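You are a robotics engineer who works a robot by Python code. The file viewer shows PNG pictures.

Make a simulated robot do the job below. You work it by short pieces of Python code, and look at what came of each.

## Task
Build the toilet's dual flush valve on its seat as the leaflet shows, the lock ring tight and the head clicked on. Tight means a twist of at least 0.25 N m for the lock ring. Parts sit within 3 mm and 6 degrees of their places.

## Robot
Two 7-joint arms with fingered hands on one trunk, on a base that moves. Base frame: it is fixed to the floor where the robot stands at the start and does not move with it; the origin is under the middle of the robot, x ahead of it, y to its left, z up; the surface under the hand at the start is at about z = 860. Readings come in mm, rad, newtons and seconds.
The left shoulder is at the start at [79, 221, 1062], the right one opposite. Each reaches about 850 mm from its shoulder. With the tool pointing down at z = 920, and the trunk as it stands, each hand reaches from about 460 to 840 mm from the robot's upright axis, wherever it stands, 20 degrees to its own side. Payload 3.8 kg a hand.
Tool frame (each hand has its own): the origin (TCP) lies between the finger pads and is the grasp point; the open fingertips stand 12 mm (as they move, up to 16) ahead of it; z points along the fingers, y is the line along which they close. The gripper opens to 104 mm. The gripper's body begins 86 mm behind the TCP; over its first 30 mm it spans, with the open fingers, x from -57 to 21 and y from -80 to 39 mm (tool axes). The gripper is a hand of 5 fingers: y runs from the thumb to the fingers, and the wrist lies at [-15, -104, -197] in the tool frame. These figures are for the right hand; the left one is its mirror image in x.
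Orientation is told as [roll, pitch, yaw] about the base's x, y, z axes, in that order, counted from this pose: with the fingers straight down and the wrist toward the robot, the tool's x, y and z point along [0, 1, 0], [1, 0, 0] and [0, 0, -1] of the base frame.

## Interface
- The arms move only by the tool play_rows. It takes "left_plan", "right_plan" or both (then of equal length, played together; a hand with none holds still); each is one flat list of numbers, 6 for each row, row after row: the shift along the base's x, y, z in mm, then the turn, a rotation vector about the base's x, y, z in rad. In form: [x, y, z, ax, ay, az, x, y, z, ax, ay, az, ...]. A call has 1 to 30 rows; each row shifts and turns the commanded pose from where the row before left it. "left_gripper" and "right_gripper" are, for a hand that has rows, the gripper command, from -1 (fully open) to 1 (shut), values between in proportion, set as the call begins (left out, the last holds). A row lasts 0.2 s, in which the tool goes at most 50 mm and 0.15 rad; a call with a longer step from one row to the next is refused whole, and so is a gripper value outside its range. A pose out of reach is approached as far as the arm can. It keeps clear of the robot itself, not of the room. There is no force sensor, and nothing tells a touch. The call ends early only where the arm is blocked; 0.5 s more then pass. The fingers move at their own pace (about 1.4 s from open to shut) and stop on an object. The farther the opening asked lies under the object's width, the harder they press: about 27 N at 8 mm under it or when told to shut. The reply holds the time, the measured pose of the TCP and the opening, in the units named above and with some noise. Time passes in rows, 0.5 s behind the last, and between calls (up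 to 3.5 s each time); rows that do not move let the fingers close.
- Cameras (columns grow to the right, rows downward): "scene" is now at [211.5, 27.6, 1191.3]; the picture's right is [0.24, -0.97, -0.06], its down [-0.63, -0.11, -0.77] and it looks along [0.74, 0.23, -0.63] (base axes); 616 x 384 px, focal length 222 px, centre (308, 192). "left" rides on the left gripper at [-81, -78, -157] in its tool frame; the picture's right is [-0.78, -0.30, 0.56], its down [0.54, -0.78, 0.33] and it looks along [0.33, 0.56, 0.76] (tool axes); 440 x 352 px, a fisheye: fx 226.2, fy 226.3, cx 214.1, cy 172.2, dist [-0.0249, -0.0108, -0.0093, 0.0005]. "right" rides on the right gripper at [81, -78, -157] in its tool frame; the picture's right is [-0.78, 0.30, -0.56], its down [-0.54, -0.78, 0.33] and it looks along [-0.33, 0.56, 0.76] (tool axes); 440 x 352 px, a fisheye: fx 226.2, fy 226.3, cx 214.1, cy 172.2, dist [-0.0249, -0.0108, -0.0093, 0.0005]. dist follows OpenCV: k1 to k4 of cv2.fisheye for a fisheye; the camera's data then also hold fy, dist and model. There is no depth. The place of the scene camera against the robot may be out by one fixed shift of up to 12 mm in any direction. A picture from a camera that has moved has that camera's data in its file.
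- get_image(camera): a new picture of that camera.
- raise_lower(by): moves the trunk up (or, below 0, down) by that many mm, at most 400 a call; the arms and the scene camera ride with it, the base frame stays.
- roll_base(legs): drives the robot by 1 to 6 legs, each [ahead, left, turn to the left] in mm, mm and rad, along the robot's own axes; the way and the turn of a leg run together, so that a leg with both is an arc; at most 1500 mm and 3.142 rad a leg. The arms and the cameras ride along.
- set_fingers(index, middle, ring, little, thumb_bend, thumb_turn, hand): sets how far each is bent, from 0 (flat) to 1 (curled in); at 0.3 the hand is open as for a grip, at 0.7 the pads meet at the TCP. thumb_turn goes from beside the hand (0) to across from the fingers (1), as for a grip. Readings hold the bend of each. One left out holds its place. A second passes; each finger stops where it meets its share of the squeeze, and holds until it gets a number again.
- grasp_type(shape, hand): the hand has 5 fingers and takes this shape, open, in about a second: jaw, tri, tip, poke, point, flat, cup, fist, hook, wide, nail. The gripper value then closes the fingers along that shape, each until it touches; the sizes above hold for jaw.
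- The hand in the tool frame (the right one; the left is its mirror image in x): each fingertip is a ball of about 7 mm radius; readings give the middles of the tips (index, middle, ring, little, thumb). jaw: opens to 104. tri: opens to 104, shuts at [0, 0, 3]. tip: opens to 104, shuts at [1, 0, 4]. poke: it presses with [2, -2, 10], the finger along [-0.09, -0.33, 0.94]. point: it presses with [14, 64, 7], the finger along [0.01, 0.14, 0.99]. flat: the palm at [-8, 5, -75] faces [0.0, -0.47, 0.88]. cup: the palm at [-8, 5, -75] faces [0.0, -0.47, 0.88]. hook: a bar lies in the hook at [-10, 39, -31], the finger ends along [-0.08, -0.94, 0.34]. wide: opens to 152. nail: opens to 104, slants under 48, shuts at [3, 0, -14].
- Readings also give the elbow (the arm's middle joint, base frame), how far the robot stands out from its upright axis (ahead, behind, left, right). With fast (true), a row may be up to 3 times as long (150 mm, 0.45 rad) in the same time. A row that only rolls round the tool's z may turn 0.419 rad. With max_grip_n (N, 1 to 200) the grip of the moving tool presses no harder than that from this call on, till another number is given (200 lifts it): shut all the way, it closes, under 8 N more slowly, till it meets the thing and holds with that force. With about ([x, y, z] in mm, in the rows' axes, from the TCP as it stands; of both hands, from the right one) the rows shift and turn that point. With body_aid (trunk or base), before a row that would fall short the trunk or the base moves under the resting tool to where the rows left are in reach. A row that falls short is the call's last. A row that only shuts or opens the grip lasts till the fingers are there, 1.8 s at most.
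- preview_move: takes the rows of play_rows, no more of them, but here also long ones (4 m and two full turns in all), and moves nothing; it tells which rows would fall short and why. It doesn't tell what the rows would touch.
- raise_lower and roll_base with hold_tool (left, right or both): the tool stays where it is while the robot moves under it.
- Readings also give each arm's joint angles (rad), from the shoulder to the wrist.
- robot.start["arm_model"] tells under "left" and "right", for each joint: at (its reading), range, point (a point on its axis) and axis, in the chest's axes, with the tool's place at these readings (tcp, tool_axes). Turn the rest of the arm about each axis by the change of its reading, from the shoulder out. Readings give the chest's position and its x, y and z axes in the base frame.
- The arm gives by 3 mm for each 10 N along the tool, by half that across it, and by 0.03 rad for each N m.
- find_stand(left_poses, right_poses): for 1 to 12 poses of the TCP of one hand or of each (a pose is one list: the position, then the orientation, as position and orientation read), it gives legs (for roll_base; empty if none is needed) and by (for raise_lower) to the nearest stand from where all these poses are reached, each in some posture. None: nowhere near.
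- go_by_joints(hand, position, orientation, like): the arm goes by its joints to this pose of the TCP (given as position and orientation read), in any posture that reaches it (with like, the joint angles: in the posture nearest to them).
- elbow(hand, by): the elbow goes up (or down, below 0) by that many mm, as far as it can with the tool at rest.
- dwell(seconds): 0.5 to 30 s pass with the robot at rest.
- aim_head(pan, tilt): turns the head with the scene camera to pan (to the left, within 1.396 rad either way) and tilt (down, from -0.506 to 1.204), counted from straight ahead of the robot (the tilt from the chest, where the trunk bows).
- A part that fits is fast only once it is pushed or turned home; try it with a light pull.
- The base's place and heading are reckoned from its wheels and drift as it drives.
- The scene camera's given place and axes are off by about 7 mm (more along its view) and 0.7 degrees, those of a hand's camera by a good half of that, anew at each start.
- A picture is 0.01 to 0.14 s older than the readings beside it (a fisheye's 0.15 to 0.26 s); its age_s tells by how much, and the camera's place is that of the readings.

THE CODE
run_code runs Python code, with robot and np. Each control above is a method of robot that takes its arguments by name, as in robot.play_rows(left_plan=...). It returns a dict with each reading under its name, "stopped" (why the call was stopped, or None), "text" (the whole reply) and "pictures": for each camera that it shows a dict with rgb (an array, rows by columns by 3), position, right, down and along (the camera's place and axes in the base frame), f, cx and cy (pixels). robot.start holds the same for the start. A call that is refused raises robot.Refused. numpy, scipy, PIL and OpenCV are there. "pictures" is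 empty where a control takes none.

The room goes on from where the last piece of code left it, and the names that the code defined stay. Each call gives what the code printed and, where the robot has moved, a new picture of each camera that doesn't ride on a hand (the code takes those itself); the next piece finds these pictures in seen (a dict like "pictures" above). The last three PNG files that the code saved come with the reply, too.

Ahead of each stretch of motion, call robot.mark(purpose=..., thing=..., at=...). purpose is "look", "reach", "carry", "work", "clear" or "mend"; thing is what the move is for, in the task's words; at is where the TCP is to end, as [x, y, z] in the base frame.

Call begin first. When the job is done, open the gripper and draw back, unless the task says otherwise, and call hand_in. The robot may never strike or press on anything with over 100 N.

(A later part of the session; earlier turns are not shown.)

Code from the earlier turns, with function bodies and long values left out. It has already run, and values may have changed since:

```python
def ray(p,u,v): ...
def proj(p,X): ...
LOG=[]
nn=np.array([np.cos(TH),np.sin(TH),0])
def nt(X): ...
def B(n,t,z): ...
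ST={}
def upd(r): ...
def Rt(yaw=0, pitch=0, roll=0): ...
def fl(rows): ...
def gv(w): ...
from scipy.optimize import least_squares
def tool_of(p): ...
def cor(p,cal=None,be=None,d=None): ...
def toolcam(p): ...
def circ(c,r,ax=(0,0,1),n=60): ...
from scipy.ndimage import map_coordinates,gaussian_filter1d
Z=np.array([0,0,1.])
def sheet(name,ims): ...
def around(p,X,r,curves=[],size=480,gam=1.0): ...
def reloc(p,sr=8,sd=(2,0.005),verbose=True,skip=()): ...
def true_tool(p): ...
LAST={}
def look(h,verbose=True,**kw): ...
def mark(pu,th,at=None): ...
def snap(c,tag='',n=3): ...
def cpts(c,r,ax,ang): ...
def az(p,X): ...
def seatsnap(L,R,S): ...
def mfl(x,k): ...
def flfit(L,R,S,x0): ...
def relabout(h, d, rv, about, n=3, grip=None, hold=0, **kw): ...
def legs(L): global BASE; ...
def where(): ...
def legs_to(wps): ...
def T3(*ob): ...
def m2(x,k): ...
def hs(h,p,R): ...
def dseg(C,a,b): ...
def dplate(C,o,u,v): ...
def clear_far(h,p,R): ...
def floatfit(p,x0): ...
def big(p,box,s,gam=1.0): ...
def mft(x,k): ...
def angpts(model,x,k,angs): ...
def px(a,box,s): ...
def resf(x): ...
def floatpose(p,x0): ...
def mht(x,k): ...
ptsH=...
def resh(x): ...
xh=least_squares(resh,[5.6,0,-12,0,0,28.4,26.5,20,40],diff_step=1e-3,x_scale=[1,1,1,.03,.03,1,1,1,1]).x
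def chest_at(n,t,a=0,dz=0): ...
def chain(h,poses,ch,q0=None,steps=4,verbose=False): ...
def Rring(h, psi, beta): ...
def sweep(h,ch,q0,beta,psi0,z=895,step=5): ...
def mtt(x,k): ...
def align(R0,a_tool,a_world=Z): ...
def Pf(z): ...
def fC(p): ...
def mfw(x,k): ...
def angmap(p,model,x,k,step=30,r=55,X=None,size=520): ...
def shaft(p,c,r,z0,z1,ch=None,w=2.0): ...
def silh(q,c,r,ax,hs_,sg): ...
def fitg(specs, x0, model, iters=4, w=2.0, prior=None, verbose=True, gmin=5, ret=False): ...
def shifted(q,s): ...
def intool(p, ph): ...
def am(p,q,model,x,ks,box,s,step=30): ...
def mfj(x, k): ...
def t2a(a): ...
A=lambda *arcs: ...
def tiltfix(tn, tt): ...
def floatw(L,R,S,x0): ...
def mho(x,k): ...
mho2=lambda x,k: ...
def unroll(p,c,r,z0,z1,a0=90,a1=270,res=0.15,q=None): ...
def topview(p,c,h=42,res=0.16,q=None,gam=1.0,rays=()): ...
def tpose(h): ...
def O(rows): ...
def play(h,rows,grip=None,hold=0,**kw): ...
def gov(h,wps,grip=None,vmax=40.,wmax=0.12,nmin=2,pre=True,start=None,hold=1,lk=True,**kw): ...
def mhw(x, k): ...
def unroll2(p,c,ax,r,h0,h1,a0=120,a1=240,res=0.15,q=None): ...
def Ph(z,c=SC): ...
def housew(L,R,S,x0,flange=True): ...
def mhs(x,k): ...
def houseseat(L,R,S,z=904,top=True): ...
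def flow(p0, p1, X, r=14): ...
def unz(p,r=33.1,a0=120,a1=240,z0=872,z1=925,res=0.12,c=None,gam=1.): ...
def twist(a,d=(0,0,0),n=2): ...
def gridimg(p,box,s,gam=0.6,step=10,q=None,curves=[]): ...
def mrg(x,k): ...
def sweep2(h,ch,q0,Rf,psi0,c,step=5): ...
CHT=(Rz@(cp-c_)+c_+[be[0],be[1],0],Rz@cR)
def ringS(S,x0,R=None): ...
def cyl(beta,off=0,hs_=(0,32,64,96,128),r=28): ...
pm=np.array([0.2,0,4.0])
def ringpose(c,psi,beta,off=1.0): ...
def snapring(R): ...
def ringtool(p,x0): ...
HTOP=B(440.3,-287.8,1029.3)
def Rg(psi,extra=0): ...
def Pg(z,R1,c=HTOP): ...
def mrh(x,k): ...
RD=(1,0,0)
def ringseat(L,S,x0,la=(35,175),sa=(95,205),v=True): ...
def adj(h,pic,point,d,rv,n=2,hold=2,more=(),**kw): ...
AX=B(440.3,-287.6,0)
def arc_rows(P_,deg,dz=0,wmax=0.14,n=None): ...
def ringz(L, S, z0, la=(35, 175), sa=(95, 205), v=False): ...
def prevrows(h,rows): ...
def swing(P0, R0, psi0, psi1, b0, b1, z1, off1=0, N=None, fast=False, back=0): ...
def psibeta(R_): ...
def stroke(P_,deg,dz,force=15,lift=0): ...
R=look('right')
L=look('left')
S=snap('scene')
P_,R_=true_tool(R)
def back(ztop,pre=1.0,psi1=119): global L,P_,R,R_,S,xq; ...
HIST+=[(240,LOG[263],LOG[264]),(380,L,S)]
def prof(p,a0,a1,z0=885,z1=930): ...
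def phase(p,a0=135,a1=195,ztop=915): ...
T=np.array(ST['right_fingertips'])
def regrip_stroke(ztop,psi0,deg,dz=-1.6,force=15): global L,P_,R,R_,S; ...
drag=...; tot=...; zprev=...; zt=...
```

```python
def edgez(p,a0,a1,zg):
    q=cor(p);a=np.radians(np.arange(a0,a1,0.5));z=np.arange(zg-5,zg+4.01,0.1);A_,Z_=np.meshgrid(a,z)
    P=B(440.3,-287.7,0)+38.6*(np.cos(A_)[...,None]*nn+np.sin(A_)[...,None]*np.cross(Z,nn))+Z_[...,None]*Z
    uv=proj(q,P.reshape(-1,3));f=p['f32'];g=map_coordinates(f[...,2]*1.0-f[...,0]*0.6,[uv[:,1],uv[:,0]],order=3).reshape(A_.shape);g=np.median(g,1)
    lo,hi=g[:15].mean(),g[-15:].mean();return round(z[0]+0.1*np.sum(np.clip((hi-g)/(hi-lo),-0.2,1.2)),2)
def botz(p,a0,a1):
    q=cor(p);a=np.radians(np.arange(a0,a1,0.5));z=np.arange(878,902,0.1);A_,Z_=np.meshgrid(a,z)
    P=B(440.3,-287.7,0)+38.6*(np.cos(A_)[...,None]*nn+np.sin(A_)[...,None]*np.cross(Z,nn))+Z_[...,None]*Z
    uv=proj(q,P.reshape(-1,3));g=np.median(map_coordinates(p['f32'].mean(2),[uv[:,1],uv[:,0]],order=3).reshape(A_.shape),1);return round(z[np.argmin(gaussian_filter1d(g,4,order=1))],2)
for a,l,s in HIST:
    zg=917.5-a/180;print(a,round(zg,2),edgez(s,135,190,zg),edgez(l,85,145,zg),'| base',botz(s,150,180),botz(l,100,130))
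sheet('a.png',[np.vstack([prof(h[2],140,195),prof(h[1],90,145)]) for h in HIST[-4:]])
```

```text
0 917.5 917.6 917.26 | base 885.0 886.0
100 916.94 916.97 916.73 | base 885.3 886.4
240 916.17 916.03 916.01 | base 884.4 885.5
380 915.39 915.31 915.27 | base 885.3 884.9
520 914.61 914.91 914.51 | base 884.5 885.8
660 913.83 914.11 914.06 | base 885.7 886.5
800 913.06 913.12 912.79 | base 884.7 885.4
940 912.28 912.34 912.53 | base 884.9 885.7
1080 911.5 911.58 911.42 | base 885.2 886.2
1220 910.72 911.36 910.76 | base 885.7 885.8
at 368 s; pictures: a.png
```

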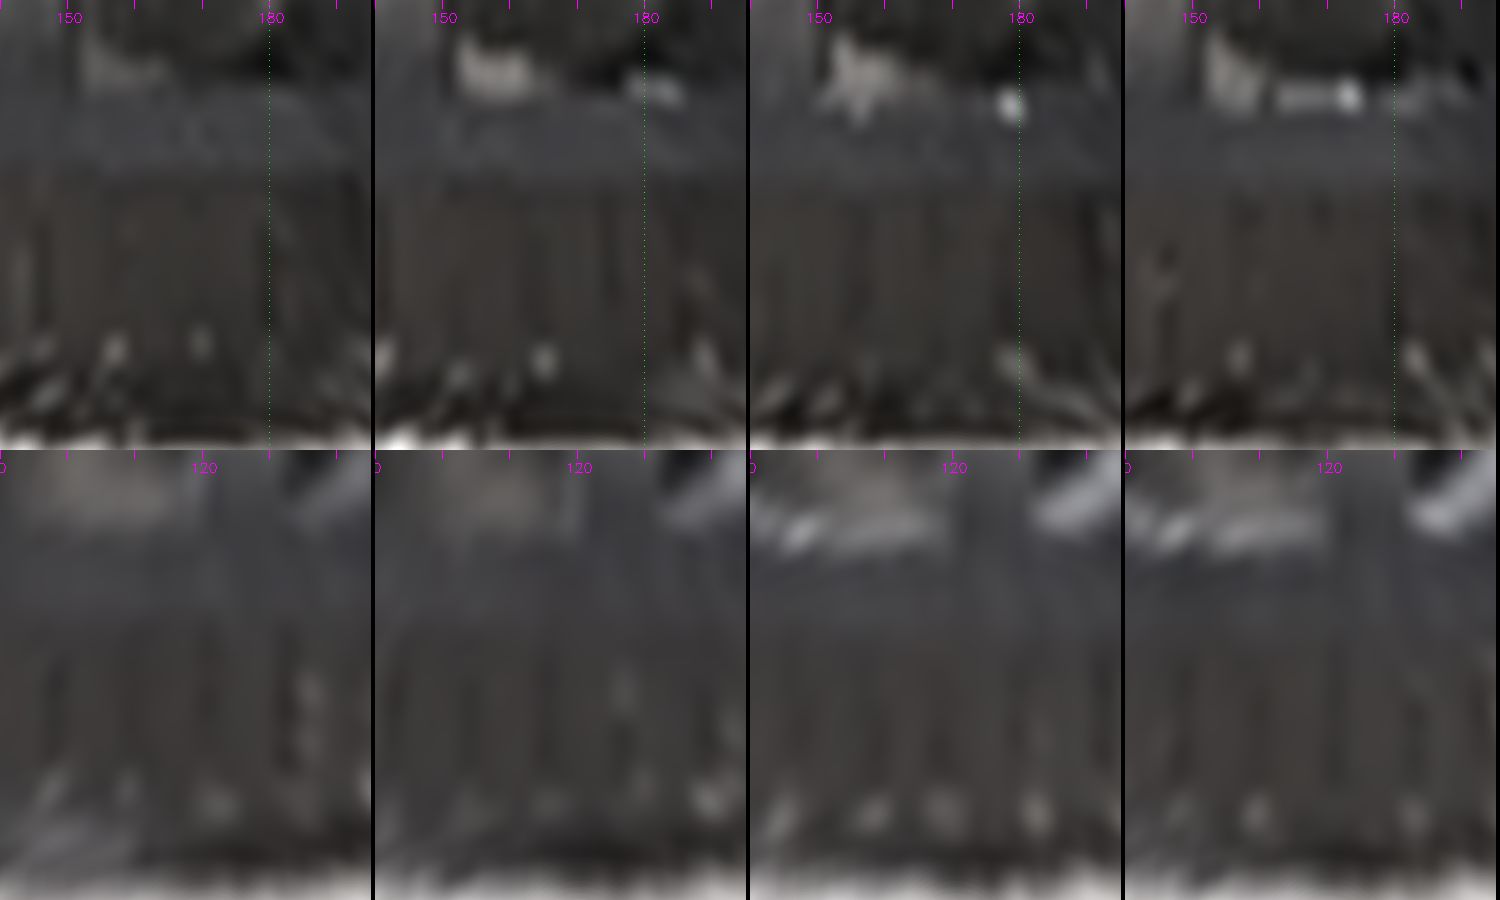

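```python
def feel(tag=''):
    global R,L,S,P_,R_
    R=look('right',verbose=False);L=look('left',verbose=False);S=snap('scene');reloc(S,verbose=False)
    P_,R_=true_tool(R);T=np.array(ST['right_fingertips']);drag=(T[0,0]+T[1,0])/2-T[4,0]
    print(tag,'psi,beta',np.round(psibeta(R_),2),'pinch',nt(P_+R_@pm),'drag',round(drag,1),T[[0,1,4]].tolist(),'phase',phase(S,125,165,zt),phase(L,70,130,zt),'edge',edgez(L,75,125,911),ST['clock']);return drag
print('before',phase(S,125,165,zt),phase(L,70,130,zt),psibeta(R_))
Pn,Rn=ringpose(np.r_[AX[:2],911-9.2],110,40,0.5);d=Pn-P_
upd(robot.play_rows(right_plan=fl(O([np.r_[d*0.8,0,0,0],np.zeros(6),np.zeros(6),np.zeros(6)])),right_gripper=1.0,max_grip_n=9))
feel('gripped')
play('right',arc_rows(P_,-28.1,-0.2),hold=2)
feel('turned')
```

```text
before (np.float64(0.9), np.float64(5.1)) (np.float64(8.7), np.float64(3.5)) (np.float64(109.28830334977121), np.float64(40.12254364430999))
gripped psi,beta [109.25  40.11] pinch [ 439.71 -287.95  900.54] drag 0.0 [[8.9, 43.5, 4.2], [-9.1, 44.2, 3.2], [-0.1, -41.6, 2.6]] phase (np.float64(0.9), np.float64(6.5)) (np.float64(8.9), np.float64(3.9)) edge 910.8 369.5
turned psi,beta [82.12 39.97] pinch [ 439.94 -288.73  899.66] drag 1.9 [[8.9, 42.5, 3.7], [-8.7, 43.3, 3.9], [-1.8, -44.0, 2.8]] phase (np.float64(0.3), np.float64(3.1)) (np.float64(9.6), np.float64(2.6)) edge 910.89 371.0
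at 371 s; pictures: scene
```

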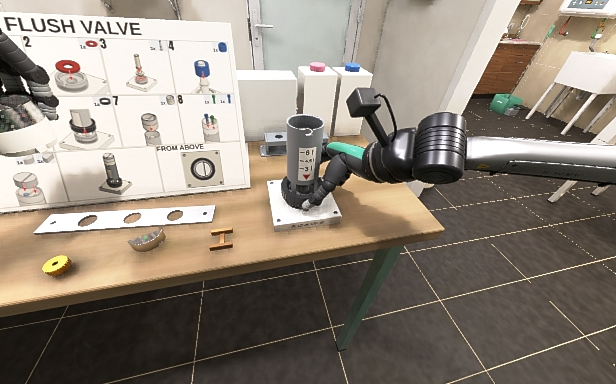

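```python
rows=np.vstack([np.zeros((2,6)),arc_rows(P_,-17,0,n=4)])
play('right',rows,grip=1.0,hold=2,max_grip_n=16)
feel('firm')
rr=tool_of(R)[1];print('reading yaw',psibeta(rr))
sheet('a.png',[np.vstack([prof(p,110,165) for p in (LOG[-7],LOG[-4],S)]),np.vstack([prof(p,75,130) for p in (LOG[-8],LOG[-5],L)])])
```

```text
firm psi,beta [65.89 40.28] pinch [ 439.59 -286.57  900.24] drag 3.6 [[8.9, 42.5, 3.7], [-9.4, 43.8, 3.9], [-3.9, -41.8, 3.0]] phase (np.float64(3.3), np.float64(19.7)) (np.float64(3.1), np.float64(3.0)) edge 911.09 372.7
reading yaw (np.float64(63.922804101988596), np.float64(40.24505384037403))
at 373 s; pictures: scene, a.png
```

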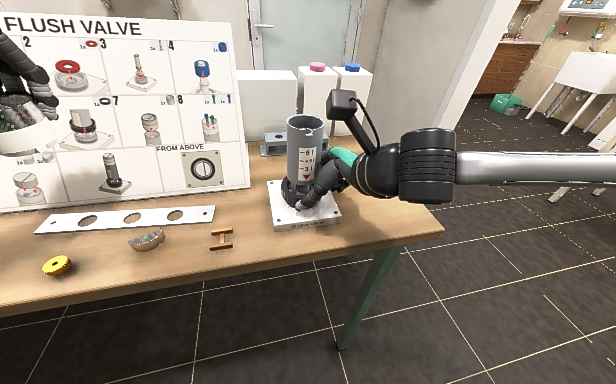

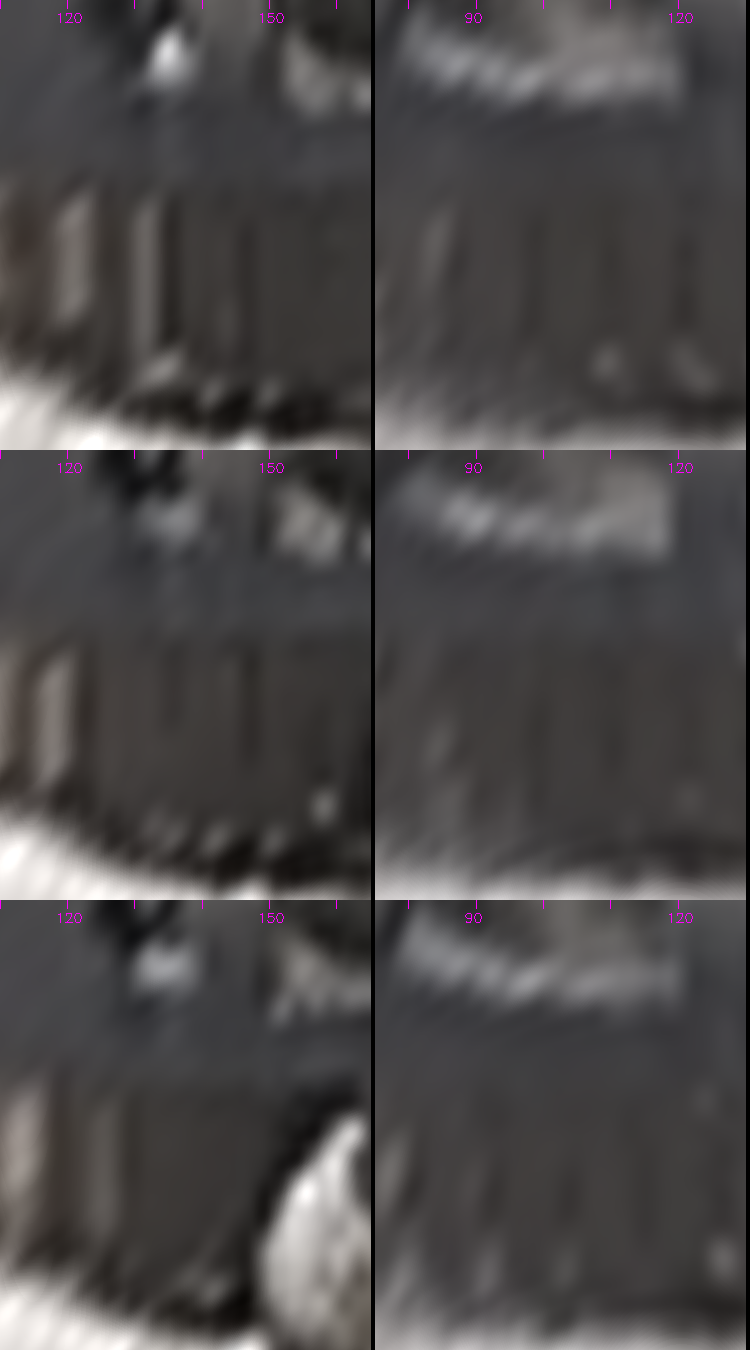

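```python
mark('clear','lock ring',B(450,-450,990))
ps0=psibeta(R_)[0]
play('right',[np.zeros(6)],grip=gv(96))
feel('released');print('spring-back deg',ps0-psibeta(R_)[0],'-> N m',np.radians(ps0-psibeta(R_)[0])/0.03)
u=B(np.cos(np.radians(62)),np.sin(np.radians(62)),0)
wr=[(P_-u*35+[0,0,25],R_),(B(420,-385,965),Rring('right',80,38)),(B(450,-450,990),Rring('right',108,35))]
o=chain('right',wr,CHT,verbose=True)
R=gov('right',wr,vmax=30)
L=look('left');S=snap('scene',n=6);reloc(S)
sheet('a.png',[around(p,B(440,-288,960),110,[circ(HTOP,28)],560,0.8) for p in (L,R,S)])
print(phase(L,70,130,zt),edgez(L,75,125,911),edgez(S,135,190,911))
```

```text
released psi,beta [64.34 40.23] pinch [ 440.88 -286.38  899.62] drag 0.8 [[9.7, 54.5, 3.6], [-8.7, 56.0, 4.2], [-0.3, -56.3, 3.3]] phase (np.float64(11.0), np.float64(10.5)) (np.float64(2.9), np.float64(3.6)) edge 911.19 374.7
spring-back deg 1.547695427206051 -> N m 0.9004127007601939
[ 423. -320.  928.] (np.float64(0.0), np.float64(0.07), 4) [ 2.34  1.35 -2.03  2.45 -2.25  0.96 -1.09] elb [  89. -675. 1083.]
[ 420. -385.  965.] (np.float64(0.0), np.float64(0.24), 4) [ 2.43  1.58 -1.96  2.27 -1.66  0.86 -1.95] elb [  32. -689. 1055.]
[ 450. -450.  990.] (np.float64(0.0), np.float64(0.0), 7) [ 2.33  1.4  -1.86  1.73 -0.93  1.07 -3.  ] elb [  76. -680. 1080.]
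right open 96.2 q [2.346, 1.415, -1.873, 1.731, -0.929, 1.072, -3.007] t 377.2
reloc 319 right 15 / 16 med 0.12 d ntz [-0.34  1.15  0.32] mrad [-0.09  2.28 -0.1 ]
  true right [ 449.65 -452.08  988.75] rpy [35.   -0.13 17.82]
  err ntz [-0.35 -2.08 -1.25] deg [ 0.04 -0.13 -0.18]
reloc 320 left 18 / 18 med 0.07 d ntz [-0.34  0.17  0.11] mrad [ 0.65  0.29 -0.73]
  true left [ 433.2    41.67 1048.1 ] rpy [  0.02   0.24 -24.16]
reloc 321 scene 21 / 21 med 0.09 d ntz [-0.5   1.1  -0.66] mrad [ 0.65 -0.77 -0.22]
(np.float64(2.7), np.float64(3.8)) 911.17 911.32
at 377 s; pictures: scene, a.png
```

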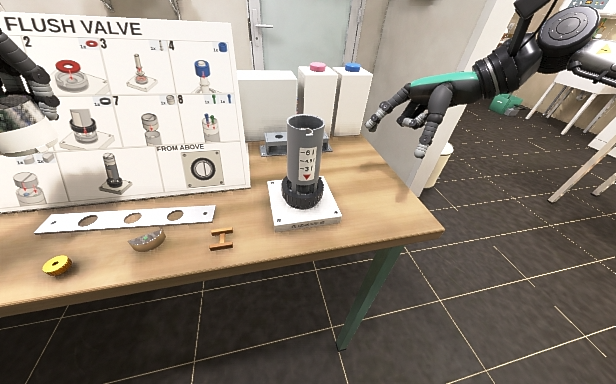

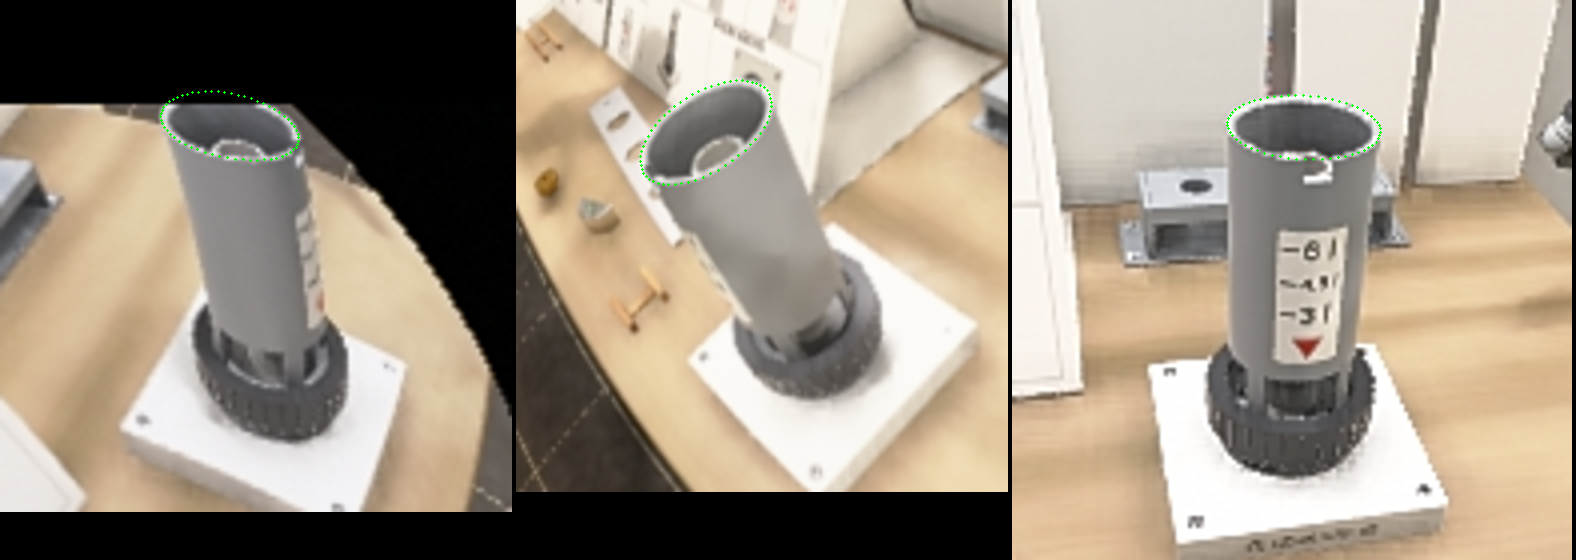

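```python
L=snap('left',n=6);reloc(L);LAST['left']=L;qL=toolcam(L);print(ST['left_fingertips'],ST['left_opening'])
CH=[circ(*mht(xh,k)) for k in ptsH]
sheet('a.png',[gridimg(L,(170,160,275,260),8,1.0,q=qL,curves=CH),gridimg(S,(0,80,75,170),9,1.0,q=intool(S,L),curves=CH)])
xt3=fitg([(S,'ti',dict(arc=(200,520),sign=1)),(R,'ti',dict(arc=(210,510),sign=1)),(L,'ti',dict(arc=(30,170),sign=1)),(S,'wall',dict(side=(-1,60,120),sign=1,step=3)),(S,'wall',dict(side=(1,60,120),sign=1,step=3)),(R,'wall',dict(side=(-1,60,120),sign=1,step=3,ch=RD)),(R,'wall',dict(side=(1,60,120),sign=1,step=3,ch=RD))],[440.3,-287.7,906,0,0,123.3,33,3],mhw,prior=lambda x:[(x[2]-906)*10,x[6]-33,x[7]-3,(x[0]-440.2)*3,(x[1]+287.6)*3])
HTOP=mhw(xt3,'to')[0];print(nt(HTOP))
sheet('b.png',[unroll2(S,HTOP,Z,28,-25,12,130,230,0.06)])
```

```text
reloc 322 left 18 / 18 med 0.07 d ntz [-0.35  0.16  0.11] mrad [ 0.67  0.28 -0.71]
[[-6.0, 31.3, 4.0], [11.4, 32.9, 4.2], [26.9, 25.4, 0.0], [43.1, 28.5, -13.0], [0.1, -31.3, 2.5]] 45.5
 fit [ 439.69 -287.44  906.      0.01   -0.    122.65   33.      3.  ] s:ti(64,+0.24,0.25) r:ti(59,-0.12,0.13) l:ti(27,+0.13,0.25) s:wall|(19,+0.87,0.87) s:wall|(19,+0.50,0.50) r:wall|(19,+0.14,0.25) r:wall|(19,+0.12,0.24)
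[ 440.84 -287.5  1028.65]
at 377 s; pictures: a.png, b.png
```

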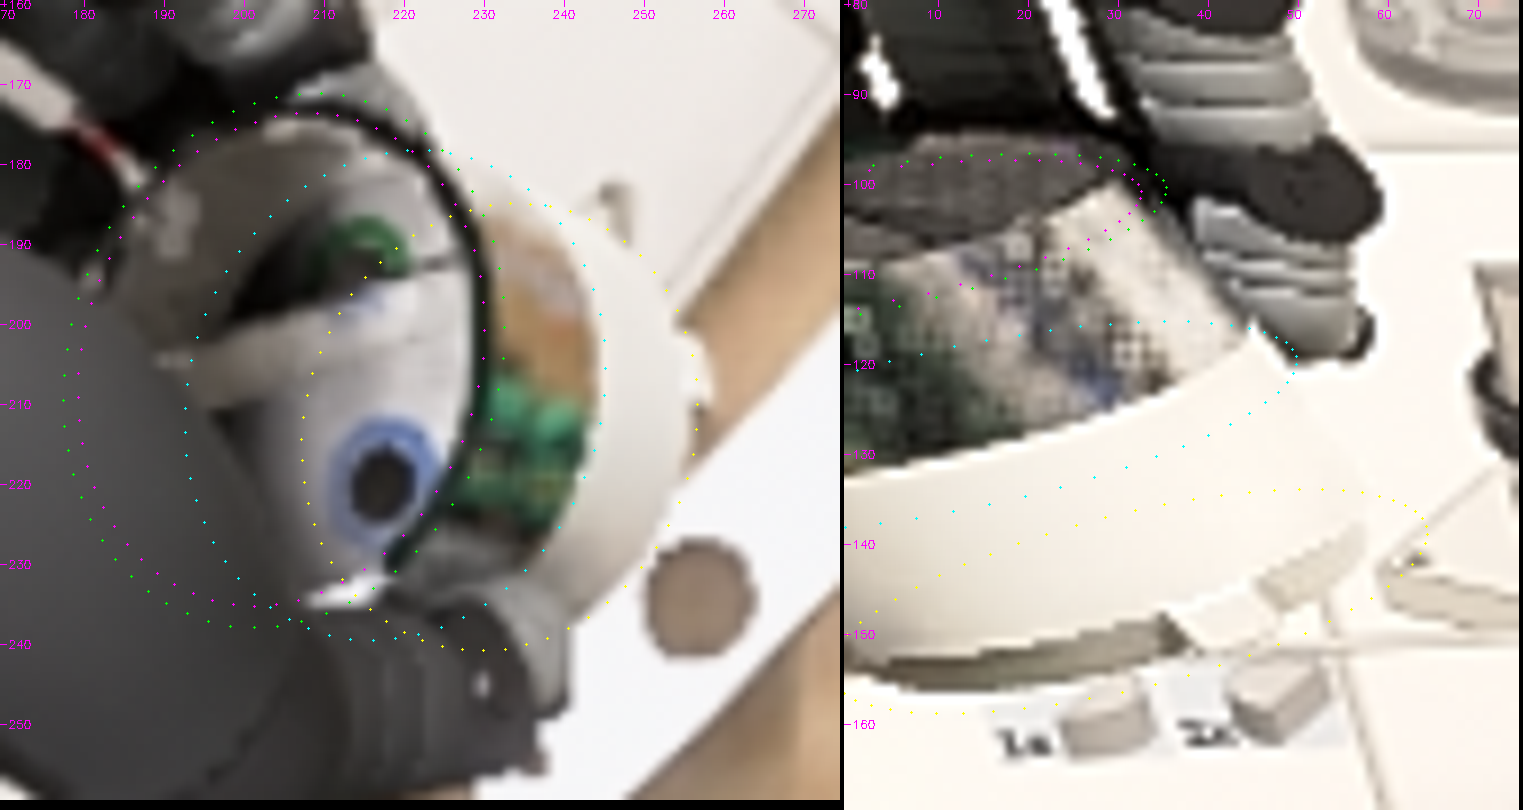

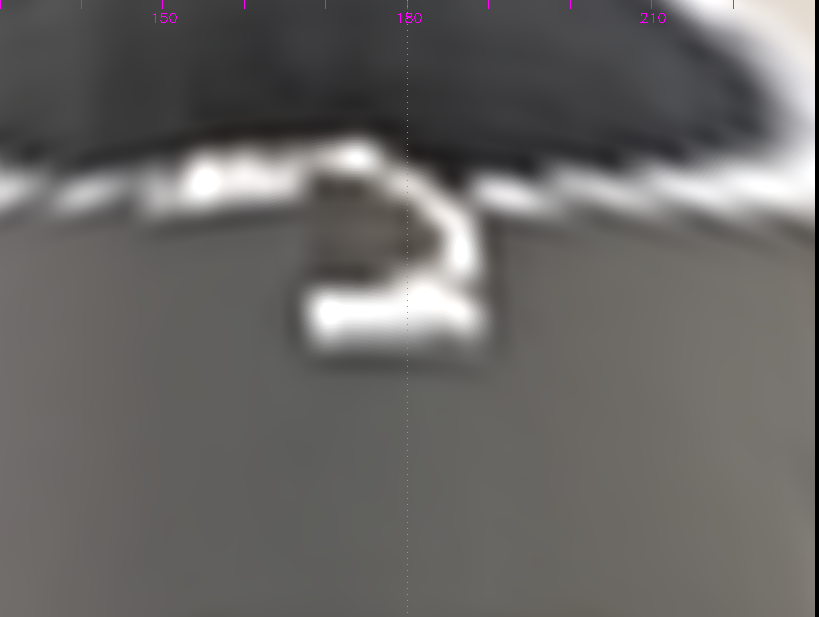

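```python
qS_=intool(S,L)
def mhd(x,k):
    ax=np.array([x[3],x[4],-1.]);ax/=np.linalg.norm(ax);c=np.array(x[:3])
    h,r={'to':(0,x[5]),'ti':(0,x[6]),'mid':(x[7],x[5]),'bo':(x[8],x[5]),'sp':(x[9],x[10])}[k];return c-ax*h,r,ax
bx=np.array((170,160))
PL={k:[px(a,bx,8) for a in v] for k,v in ptsH.items()}
PS={'mid':[(0.1,132.6),(17.3,128.7),(31.7,124.5),(39.5,120.9),(45,116.2)],'bo':[(0.6,152.8),(17.3,151.5),(35.6,147.8),(45.6,144),(57.3,137.3)],'sp':[(11.7,156.2),(28.4,154.5),(37.3,152.3),(49.5,147.3)],'to':[(5,109),(17,106),(28,101)]}
def resd(x):
    o=[]
    for q,PP,w in ((qL,PL,1),(qS_,PS,0.7)):
        for k,P in PP.items():
            uv=proj(q,angpts(mhd,x,k,np.arange(0,360,0.2)))
            for a in P: o.append(w*np.linalg.norm(uv-a,axis=1).min())
    return np.r_[o,(x[10]-24.5)*2]
xd=least_squares(resd,[5,2,-16,0,0,27.5,25.5,21,43,49,24.5],diff_step=1e-3,x_scale=[1,1,1,.03,.03,1,1,1,1,1,1],loss='soft_l1',f_scale=.4).x;print(xd,np.round(resd(xd),1))
def oncyl(q,u,v,c,ax,r):
    d=ray(q,u,v);o=np.array(q['position'])-c;dp=d-ax*(d@ax);op=o-ax*(o@ax);a=dp@dp;b=2*dp@op;cc=op@op-r*r;D=b*b-4*a*cc
    return o+d*((-b-np.sqrt(max(D,0)))/(2*a))
c,_,ax=mhd(xd,'to')
for q,u,v in ((qL,257,201),(qL,258,209),(qS_,36,148),(qS_,45.6,144)):
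    p=oncyl(q,u,v,c,ax,xd[5]);print(p.round(1),'az',np.degrees(np.arctan2(p[1],p[0])).round(1))
CH=[circ(*mhd(xd,k)) for k in ('to','mid','bo','sp')]
sheet('a.png',[gridimg(L,(170,160,275,260),8,1.0,q=qL,curves=CH),gridimg(S,(0,80,75,170),9,1.0,q=qS_,curves=CH)])
```

```text
[  3.47   1.83 -17.73   0.02  -0.01  27.96  25.76  19.93  42.22  48.4   24.5 ] [ 0.7  0.3  0.4  0.8  0.6  0.   0.2  0.3  0.   1.1  0.3  0.4  0.   0.1  0.3  0.1  0.3  0.1  1.   0.1  0.1  0.2  0.1  0.1  0.5  0.5  0.4  0.2  0.7  0.2  0.4
  0.5  0.1  0.2  0.1  0.1  0.2  0.4  0.4  0.1  0.   0.3  0.3  0.1  0.2  0.   0.1  0.2  0.1 -0. ]
[-29.   -1.5  46.9] az -177.0
[-27.2  -9.5  45.3] az -160.6
[-27.1  -9.7  42.2] az -160.3
[-28.9  -0.9  41.6] az -178.3
at 377 s; pictures: a.png
```

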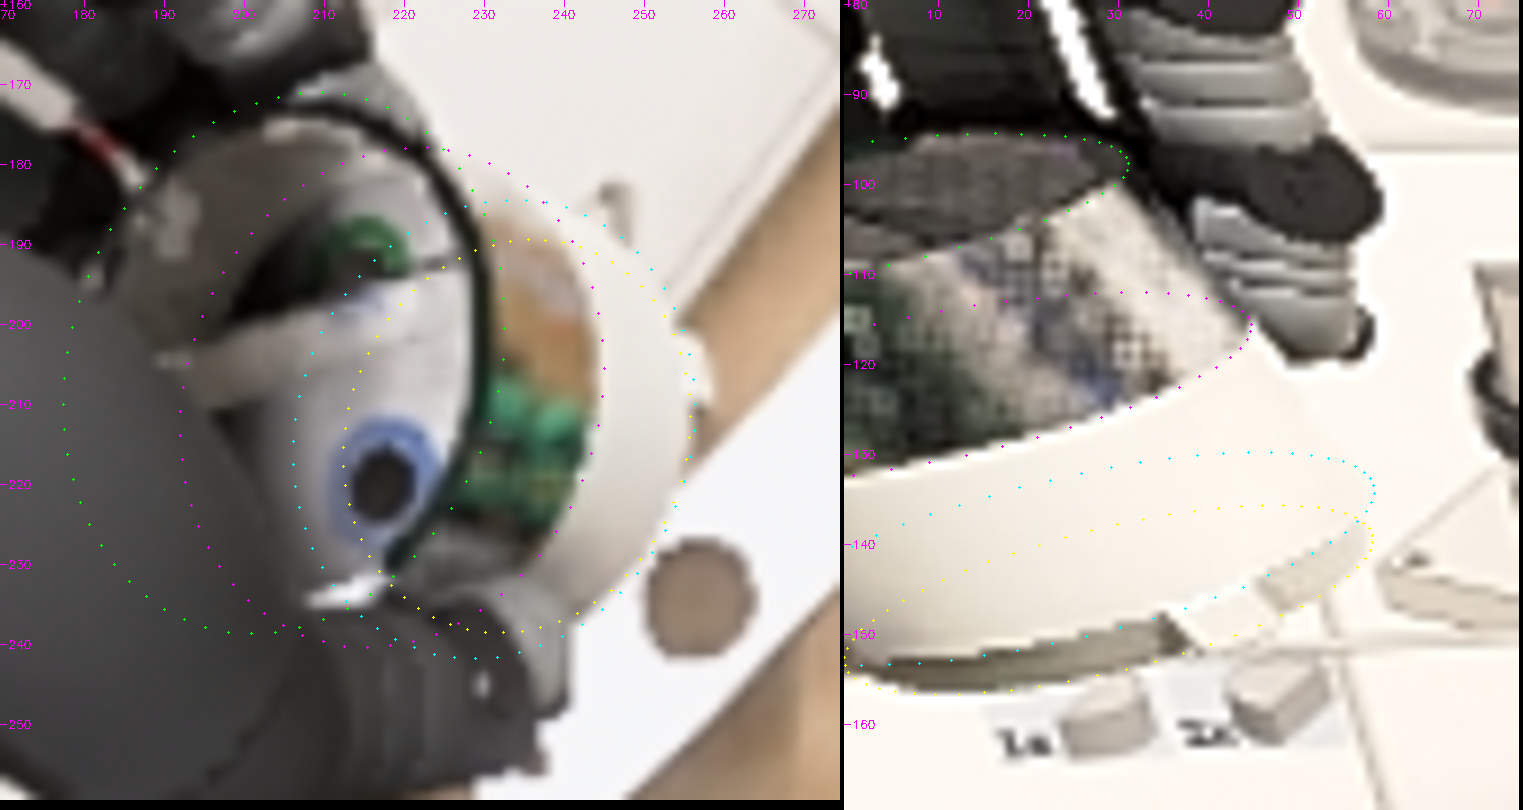

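```python
cS,_,axD=mhd(xd,'sp')
RD_=align(Rt(-80.5),axD)
def Pd(z,c=None): return (np.r_[(HTOP if c is None else c)[:2],z]-RD_@cS,RD_)   # z: the spigot's lower end
wl=[(B(436,-120,1082),Rt(-52)),(Pd(1048)[0]+B(0,25,0),Rt(-77)),Pd(1036)]
o=chain('left',wl+[Pd(1018)],CHT,verbose=True)
mark('carry','head',Pd(1022.5)[0])
L=gov('left',wl,vmax=35,hold=2)
R=look('right');S=snap('scene',n=5);reloc(S);print(ST['left_fingertips'],ST['left_opening'])
def headC(L,ks=('to','mid','bo','sp')):
    P_,R_=true_tool(L);return [P_+circ(*mhd(xd,k))@R_.T for k in ks]
sheet('a.png',[around(p,HTOP+[0,0,18],60,headC(L)+[circ(HTOP,28)],560,1.0) for p in (L,R,S)])
```

```text
[ 436. -120. 1082.] (np.float64(0.0), np.float64(0.29), 6) [ 1.74  0.49 -0.75  1.68  1.43 -1.72  0.16] elb [ 259.  170. 1048.]
[ 437. -261. 1079.] (np.float64(0.0), np.float64(0.37), 6) [ 1.83  0.1  -0.84  1.3   1.48 -1.64 -0.19] elb [ 286.   58. 1070.]
[ 437. -286. 1067.] (np.float64(0.0), np.float64(0.39), 6) [ 1.83  0.04 -0.86  1.25  1.47 -1.61 -0.25] elb [ 287.   39. 1069.]
[ 437. -286. 1049.] (np.float64(0.0), np.float64(0.42), 6) [ 1.79  0.06 -0.88  1.3   1.45 -1.59 -0.25] elb [ 287.   44. 1057.]
left open 45.4 q [1.85, 0.063, -0.915, 1.253, 1.511, -1.578, -0.248] t 380.5
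reloc 323 left 5 / 5 med 0.14 d ntz [ 0.33 -1.14 -1.29] mrad [-1.71 -1.55  1.44]
  true left [ 437.99 -287.93 1064.52] rpy [  1.36   0.56 -80.25]
  err ntz [ 0.51 -1.86 -2.09] deg [ 0.14 -0.06  0.24]
reloc 324 right 3 / 3 med 0.01 d ntz [ 0.06  0.24 -0.1 ] mrad [0.64 1.5  0.26]
  true right [ 450.3  -452.81  988.45] rpy [34.97 -0.23 17.75]
reloc 325 scene 21 / 21 med 0.05 d ntz [-0.4   0.92 -0.14] mrad [0.39 0.01 0.18]
[[-6.0, 31.3, 4.0], [11.4, 32.9, 4.2], [26.9, 25.4, 0.0], [43.1, 28.5, -13.0], [0.1, -31.3, 2.5]] 45.4
at 380 s; pictures: scene, a.png
```

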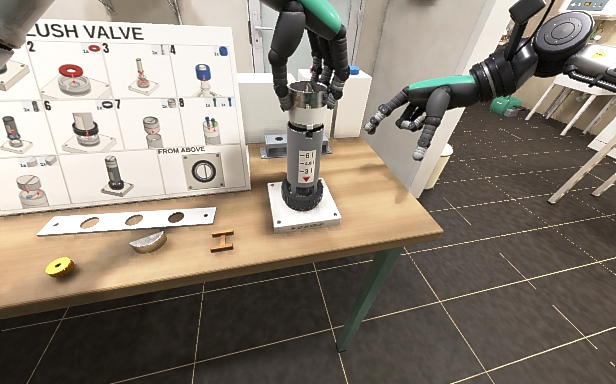

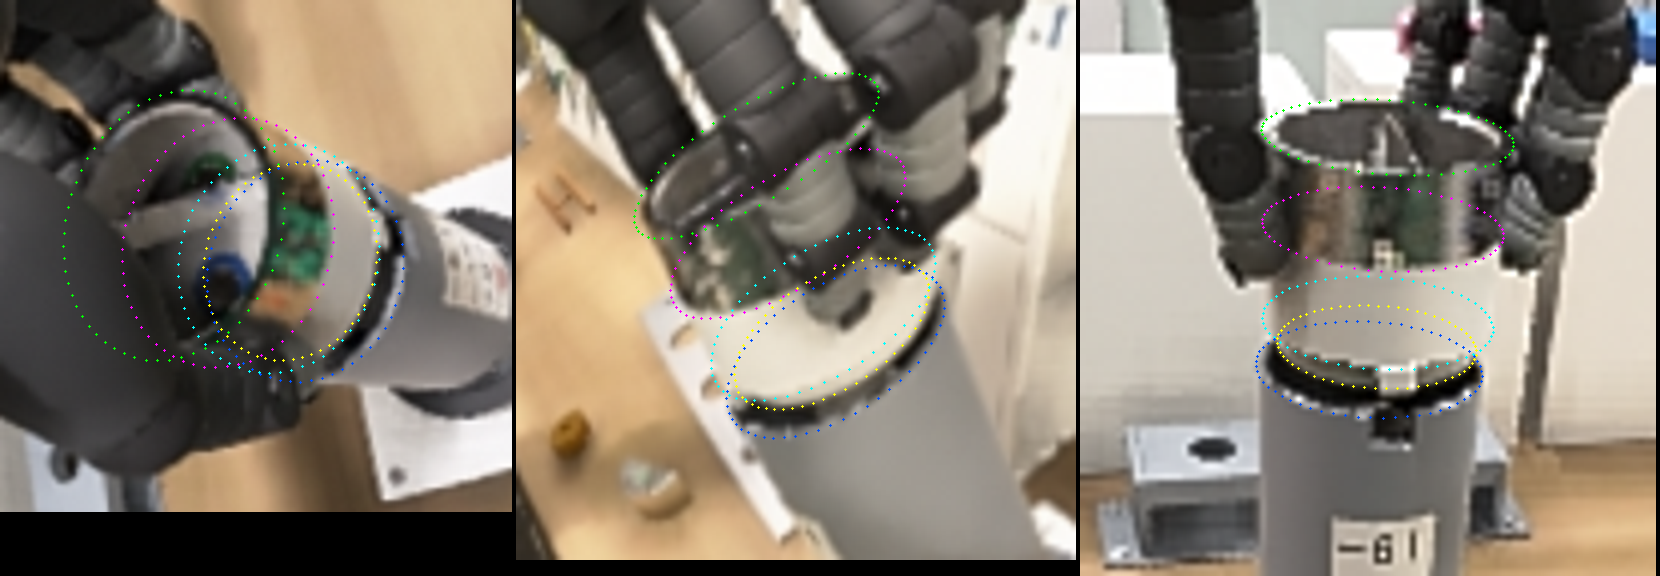

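```python
def mhh(x,k):
    # x: shoulder centre (n,t,z), lean n,t ; housing top centre n,t,z ; r head ; r housing
    if k in('ho','hi','hw'): return B(*x[5:8]),{'ho':x[9],'hi':25.1,'hw':x[9]}[k],Z
    ax=B(x[3],x[4],1);ax/=np.linalg.norm(ax);c=B(*x[:3])
    h,r={'to':(42.2,x[8]),'mid':(22.3,x[8]),'bo':(0,x[8]),'sp':(-6.2,24.5)}[k];return c+ax*h,r,ax
P_,R_=true_tool(L);c,_,ax=mhd(xd,'bo');y0=np.r_[nt(P_+R_@c),nt(R_@ax)[:2],nt(HTOP),27.6,27.8];print(y0)
sheet('a.png',[angmap(p,mhh,y0,['bo','ho'],X=HTOP+[0,0,10],r=42,size=560) for p in (L,R,S)])
sheet('b.png',[around(p,HTOP+[0,0,10],42,[],560) for p in (L,R,S)])
```

```text
[ 441.38 -289.29 1040.09   -0.     -0.    440.84 -287.5  1028.65   27.6    27.8 ]
at 380 s; pictures: a.png, b.png
```

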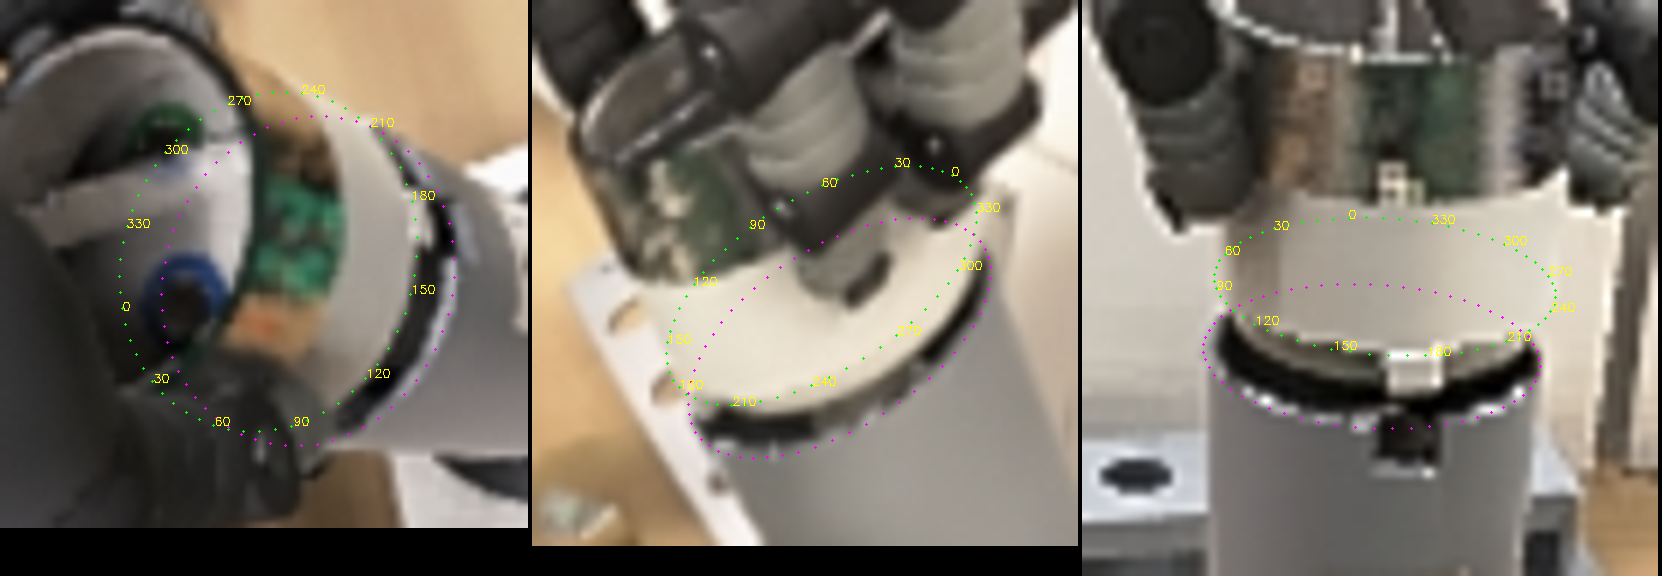

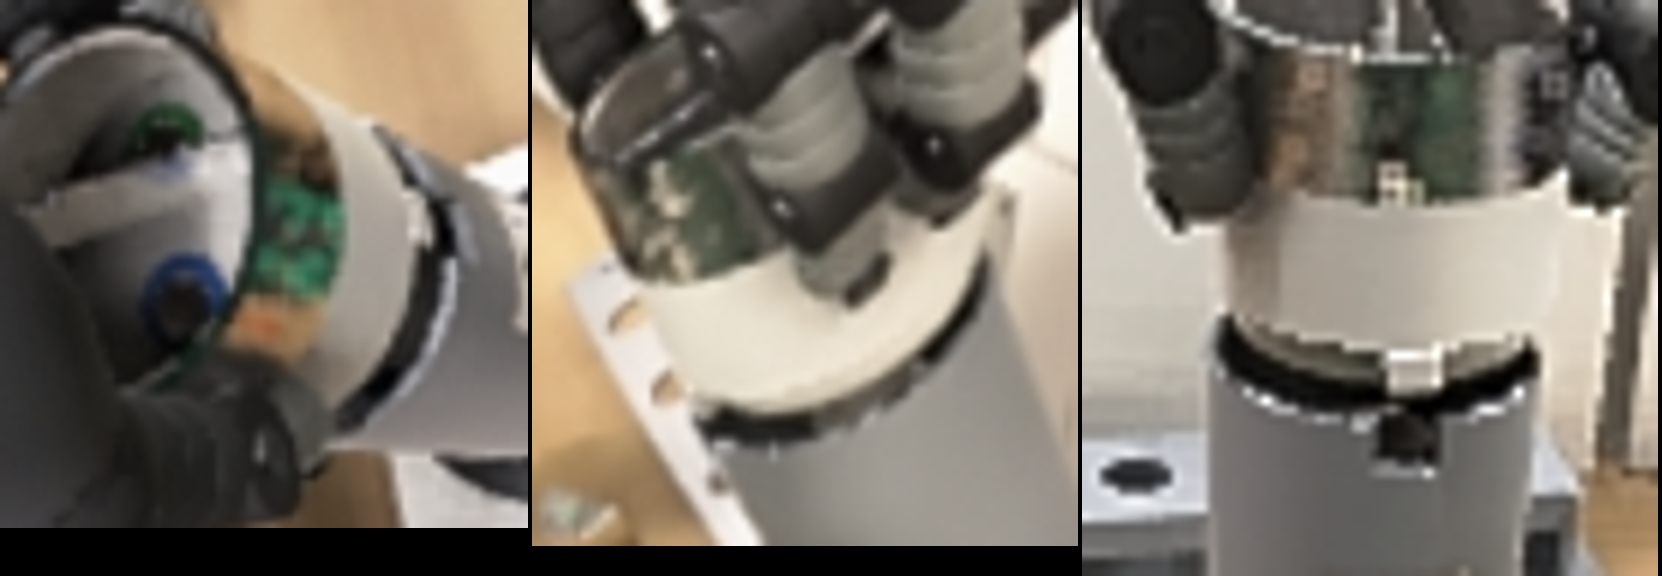

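```python
def headfit(L,R,S,y0,gap=True):
    sp=[(S,'mid',dict(arc=(120,215),sign=1)),(S,'bo',dict(side=(-1,2,16),sign=1)),(S,'bo',dict(side=(1,2,18),sign=1)),(S,'to',dict(side=(-1,-4,0),sign=-1,step=1)),(S,'hw',dict(side=(-1,-30,-3),sign=1)),(S,'hw',dict(side=(1,-30,-3),sign=1)),
        (R,'mid',dict(arc=(205,250),sign=1)),(R,'bo',dict(side=(-1,2,16),sign=-1,ch=(0,0,1))),(R,'mid',dict(side=(-1,2,18),sign=1,ch=RD)),(R,'hw',dict(side=(-1,-30,-4),sign=1,ch=RD)),(R,'hw',dict(side=(1,-30,-4),sign=1,ch=RD)),
        (L,'mid',dict(arc=(125,215),sign=1)),(L,'bo',dict(side=(1,3,20),sign=-1,ch=(0,0,1))),(L,'hw',dict(side=(1,-25,-3),sign=1,ch=RD)),(L,'hw',dict(side=(-1,-30,-3),sign=1,ch=RD))]
    sp.pop(3)
    if gap: sp+=[(S,'sp',dict(arc=[(110,165),(195,235)],sign=-1)),(S,'bo',dict(arc=[(120,165),(195,225)],sign=-1)),(R,'sp',dict(arc=(205,310),sign=-1)),(L,'bo',dict(arc=[(100,160),(195,210)],sign=-1)),(L,'hi',dict(arc=[(95,160)],sign=1))]
    y=fitg(sp,y0,mhh,w=1.5,gmin=3,prior=lambda x:[(x[7]-1028.9)*3,(x[8]-27.8)*2,(x[9]-27.8)*2,x[3]*30,x[4]*30])
    print('spigot offset',y[:2]-6.2*y[3:5]-y[5:7],'shoulder over top',y[2]-y[7],'lean',np.degrees(y[3:5]));return y
y=headfit(L,R,S,y0)
c,_,ax=mhh(y,'bo')
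sheet('b.png',[unroll2(S,c,ax,27.8,-25,12,150,210,0.06),unroll2(S,B(*y[5:7],y[2]),Z,27.8,-25,12,150,210,0.06)])
sheet('a.png',[angmap(p,mhh,y,['bo','ho','sp','mid'],step=360,X=HTOP+[0,0,10],r=42,size=560) for p in (L,R,S)])
```

```text
fit [ 442.34 -289.55 1039.72    0.03    0.    440.58 -288.02 1026.73   28.38   27.46] s:mid(17,-0.00,0.13) s:bo|(1,-0.11,0.11) s:bo|(1,+0.82,0.82) s:hw|(14,-0.14,0.14) s:hw|(13,+0.25,0.25) r:mid(9,+0.13,0.25) r:bo|(3,+0.25,0.38) r:mid|(8,+0.50,0.50) r:hw|(12,+0.01,0.14) r:hw|(13,-0.16,0.16) l:mid(15,-0.09,0.13) l:bo|(7,-0.55,0.55) l:hw|(8,-0.36,0.36) l:hw|(8,+0.79,0.79) s:sp(19,-0.14,0.14) s:bo(13,-0.00,0.25) r:sp(21,+0.05,0.10) l:bo(14,-0.01,0.14) l:hi(11,-0.13,0.13)
spigot offset [ 1.58 -1.55] shoulder over top 12.991318087935497 lean [1.59 0.21]
at 380 s; pictures: b.png, a.png
```

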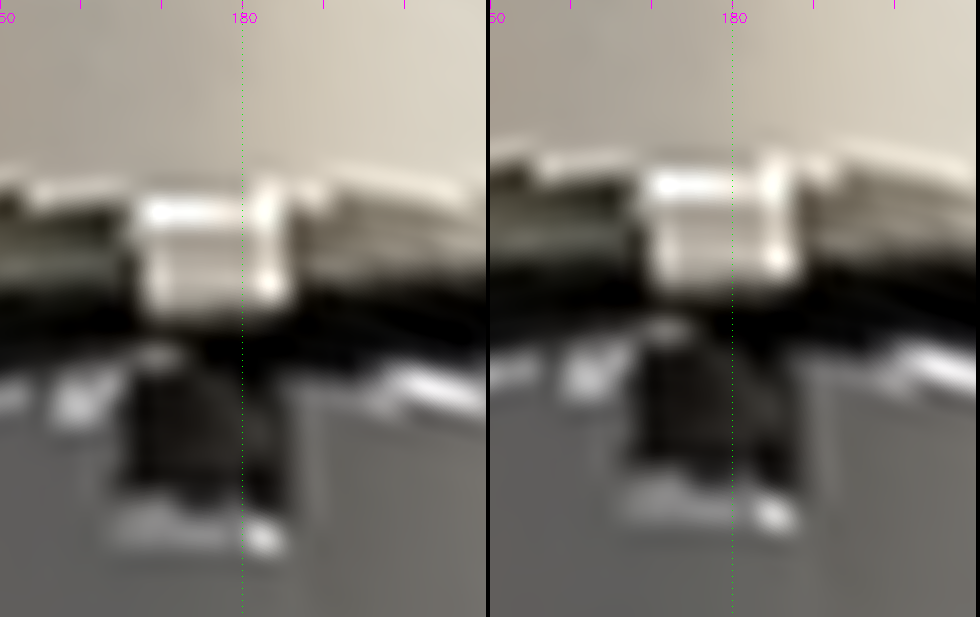

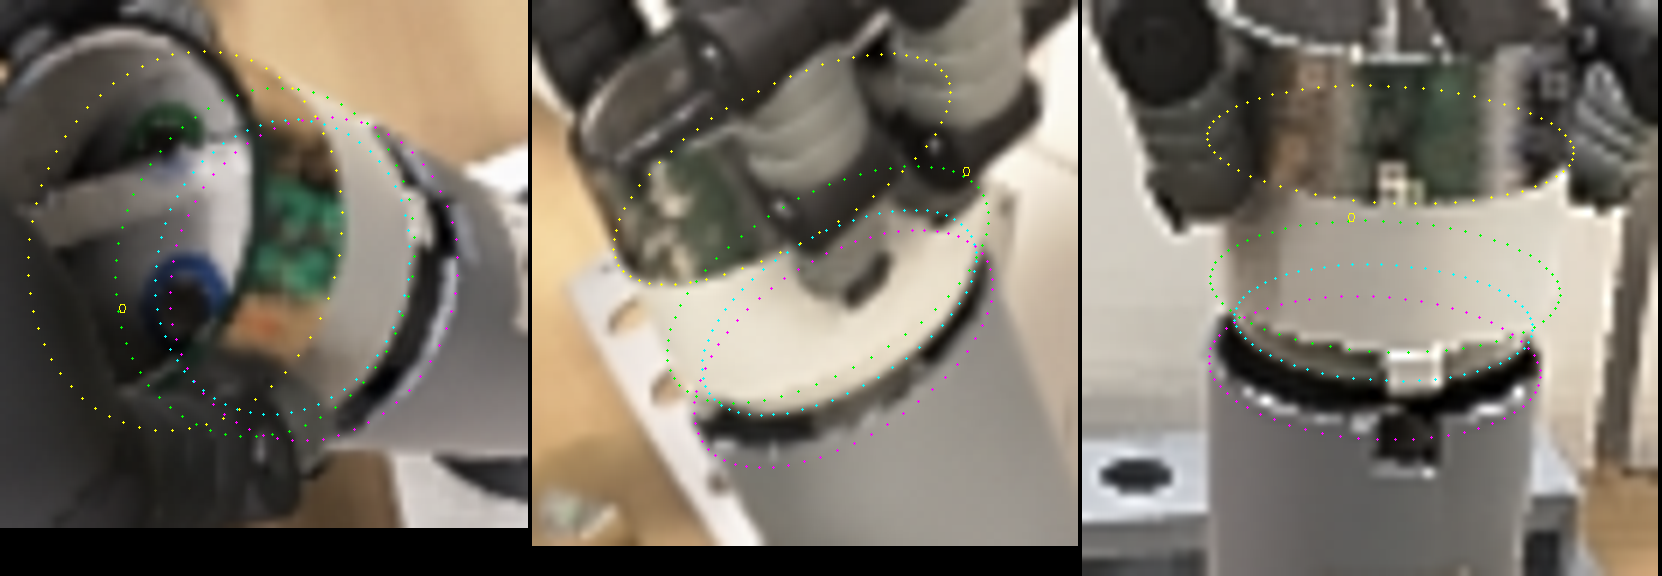

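```python
def headfit(L,R,S,y0,gap=True):
    Q={'L':cor(L),'R':cor(R)}
    def m(x,k):
        c,r,ax=mhh(x,k[0])
        if k[1]=='L': c=c+x[10:13]
        if k[1]=='R': c=c+x[13:16]
        return c,r,ax
    sp=[(S,'mid',dict(arc=(120,215),sign=1)),(S,'hw',dict(side=(-1,-30,-3),sign=1)),(S,'hw',dict(side=(1,-30,-3),sign=1)),(S,'to',dict(arc=[(20,60),(310,350)],sign=1)),
        (R,'mid',dict(arc=(205,250),sign=1)),(R,'mid',dict(side=(-1,2,18),sign=1,ch=RD)),(R,'hw',dict(side=(-1,-30,-4),sign=1,ch=RD)),(R,'hw',dict(side=(1,-30,-4),sign=1,ch=RD)),
        (L,'mid',dict(arc=(125,215),sign=1)),(L,'bo',dict(side=(1,3,20),sign=-1,ch=(0,0,1))),(L,'hw',dict(side=(1,-25,-3),sign=1,ch=RD)),(L,'hw',dict(side=(-1,-30,-3),sign=1,ch=RD))]
    if gap: sp+=[(S,'sp',dict(arc=[(95,165),(195,250)],sign=-1)),(S,'bo',dict(arc=[(120,165),(195,225)],sign=-1)),(S,'hi',dict(arc=[(95,160),(195,240)],sign=1)),(R,'sp',dict(arc=(200,320),sign=-1)),(R,'hi',dict(arc=(200,310),sign=1)),(L,'bo',dict(arc=[(100,160),(195,210)],sign=-1)),(L,'hi',dict(arc=[(95,160),(195,215)],sign=1))]
    sp=[(p,(k,p['cam'][0].upper()),o) for p,k,o in sp]
    y=fitg(sp,np.r_[y0[:10],np.zeros(6)],m,w=1.5,gmin=3,prior=lambda x:np.r_[(x[5]-440.6)*2,(x[8]-27.7)*4,(x[9]-27.7)*4,x[3]*60,x[4]*60,x[10:13]*0.3,x[13:]*1],verbose=False)
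    print(y,'\nspigot offset',y[:2]-6.2*y[3:5]-y[5:7],'shoulder over top',y[2]-y[7],'lean',np.degrees(y[3:5]));return y
y=headfit(L,R,S,y0)
sheet('a.png',[angmap(p,mhh,y,['bo','ho','sp','mid'],step=360,X=HTOP+[0,0,10],r=42,size=750) for p in (R,S)])
```

```text
[ 442.68 -289.5  1039.68    0.01    0.    440.98 -287.94 1028.39   27.67   27.41   -2.99    0.51    4.22   -0.12   -0.12    0.09] 
spigot offset [ 1.61 -1.58] shoulder over top 11.296810844279435 lean [0.85 0.15]
at 380 s; pictures: a.png
```

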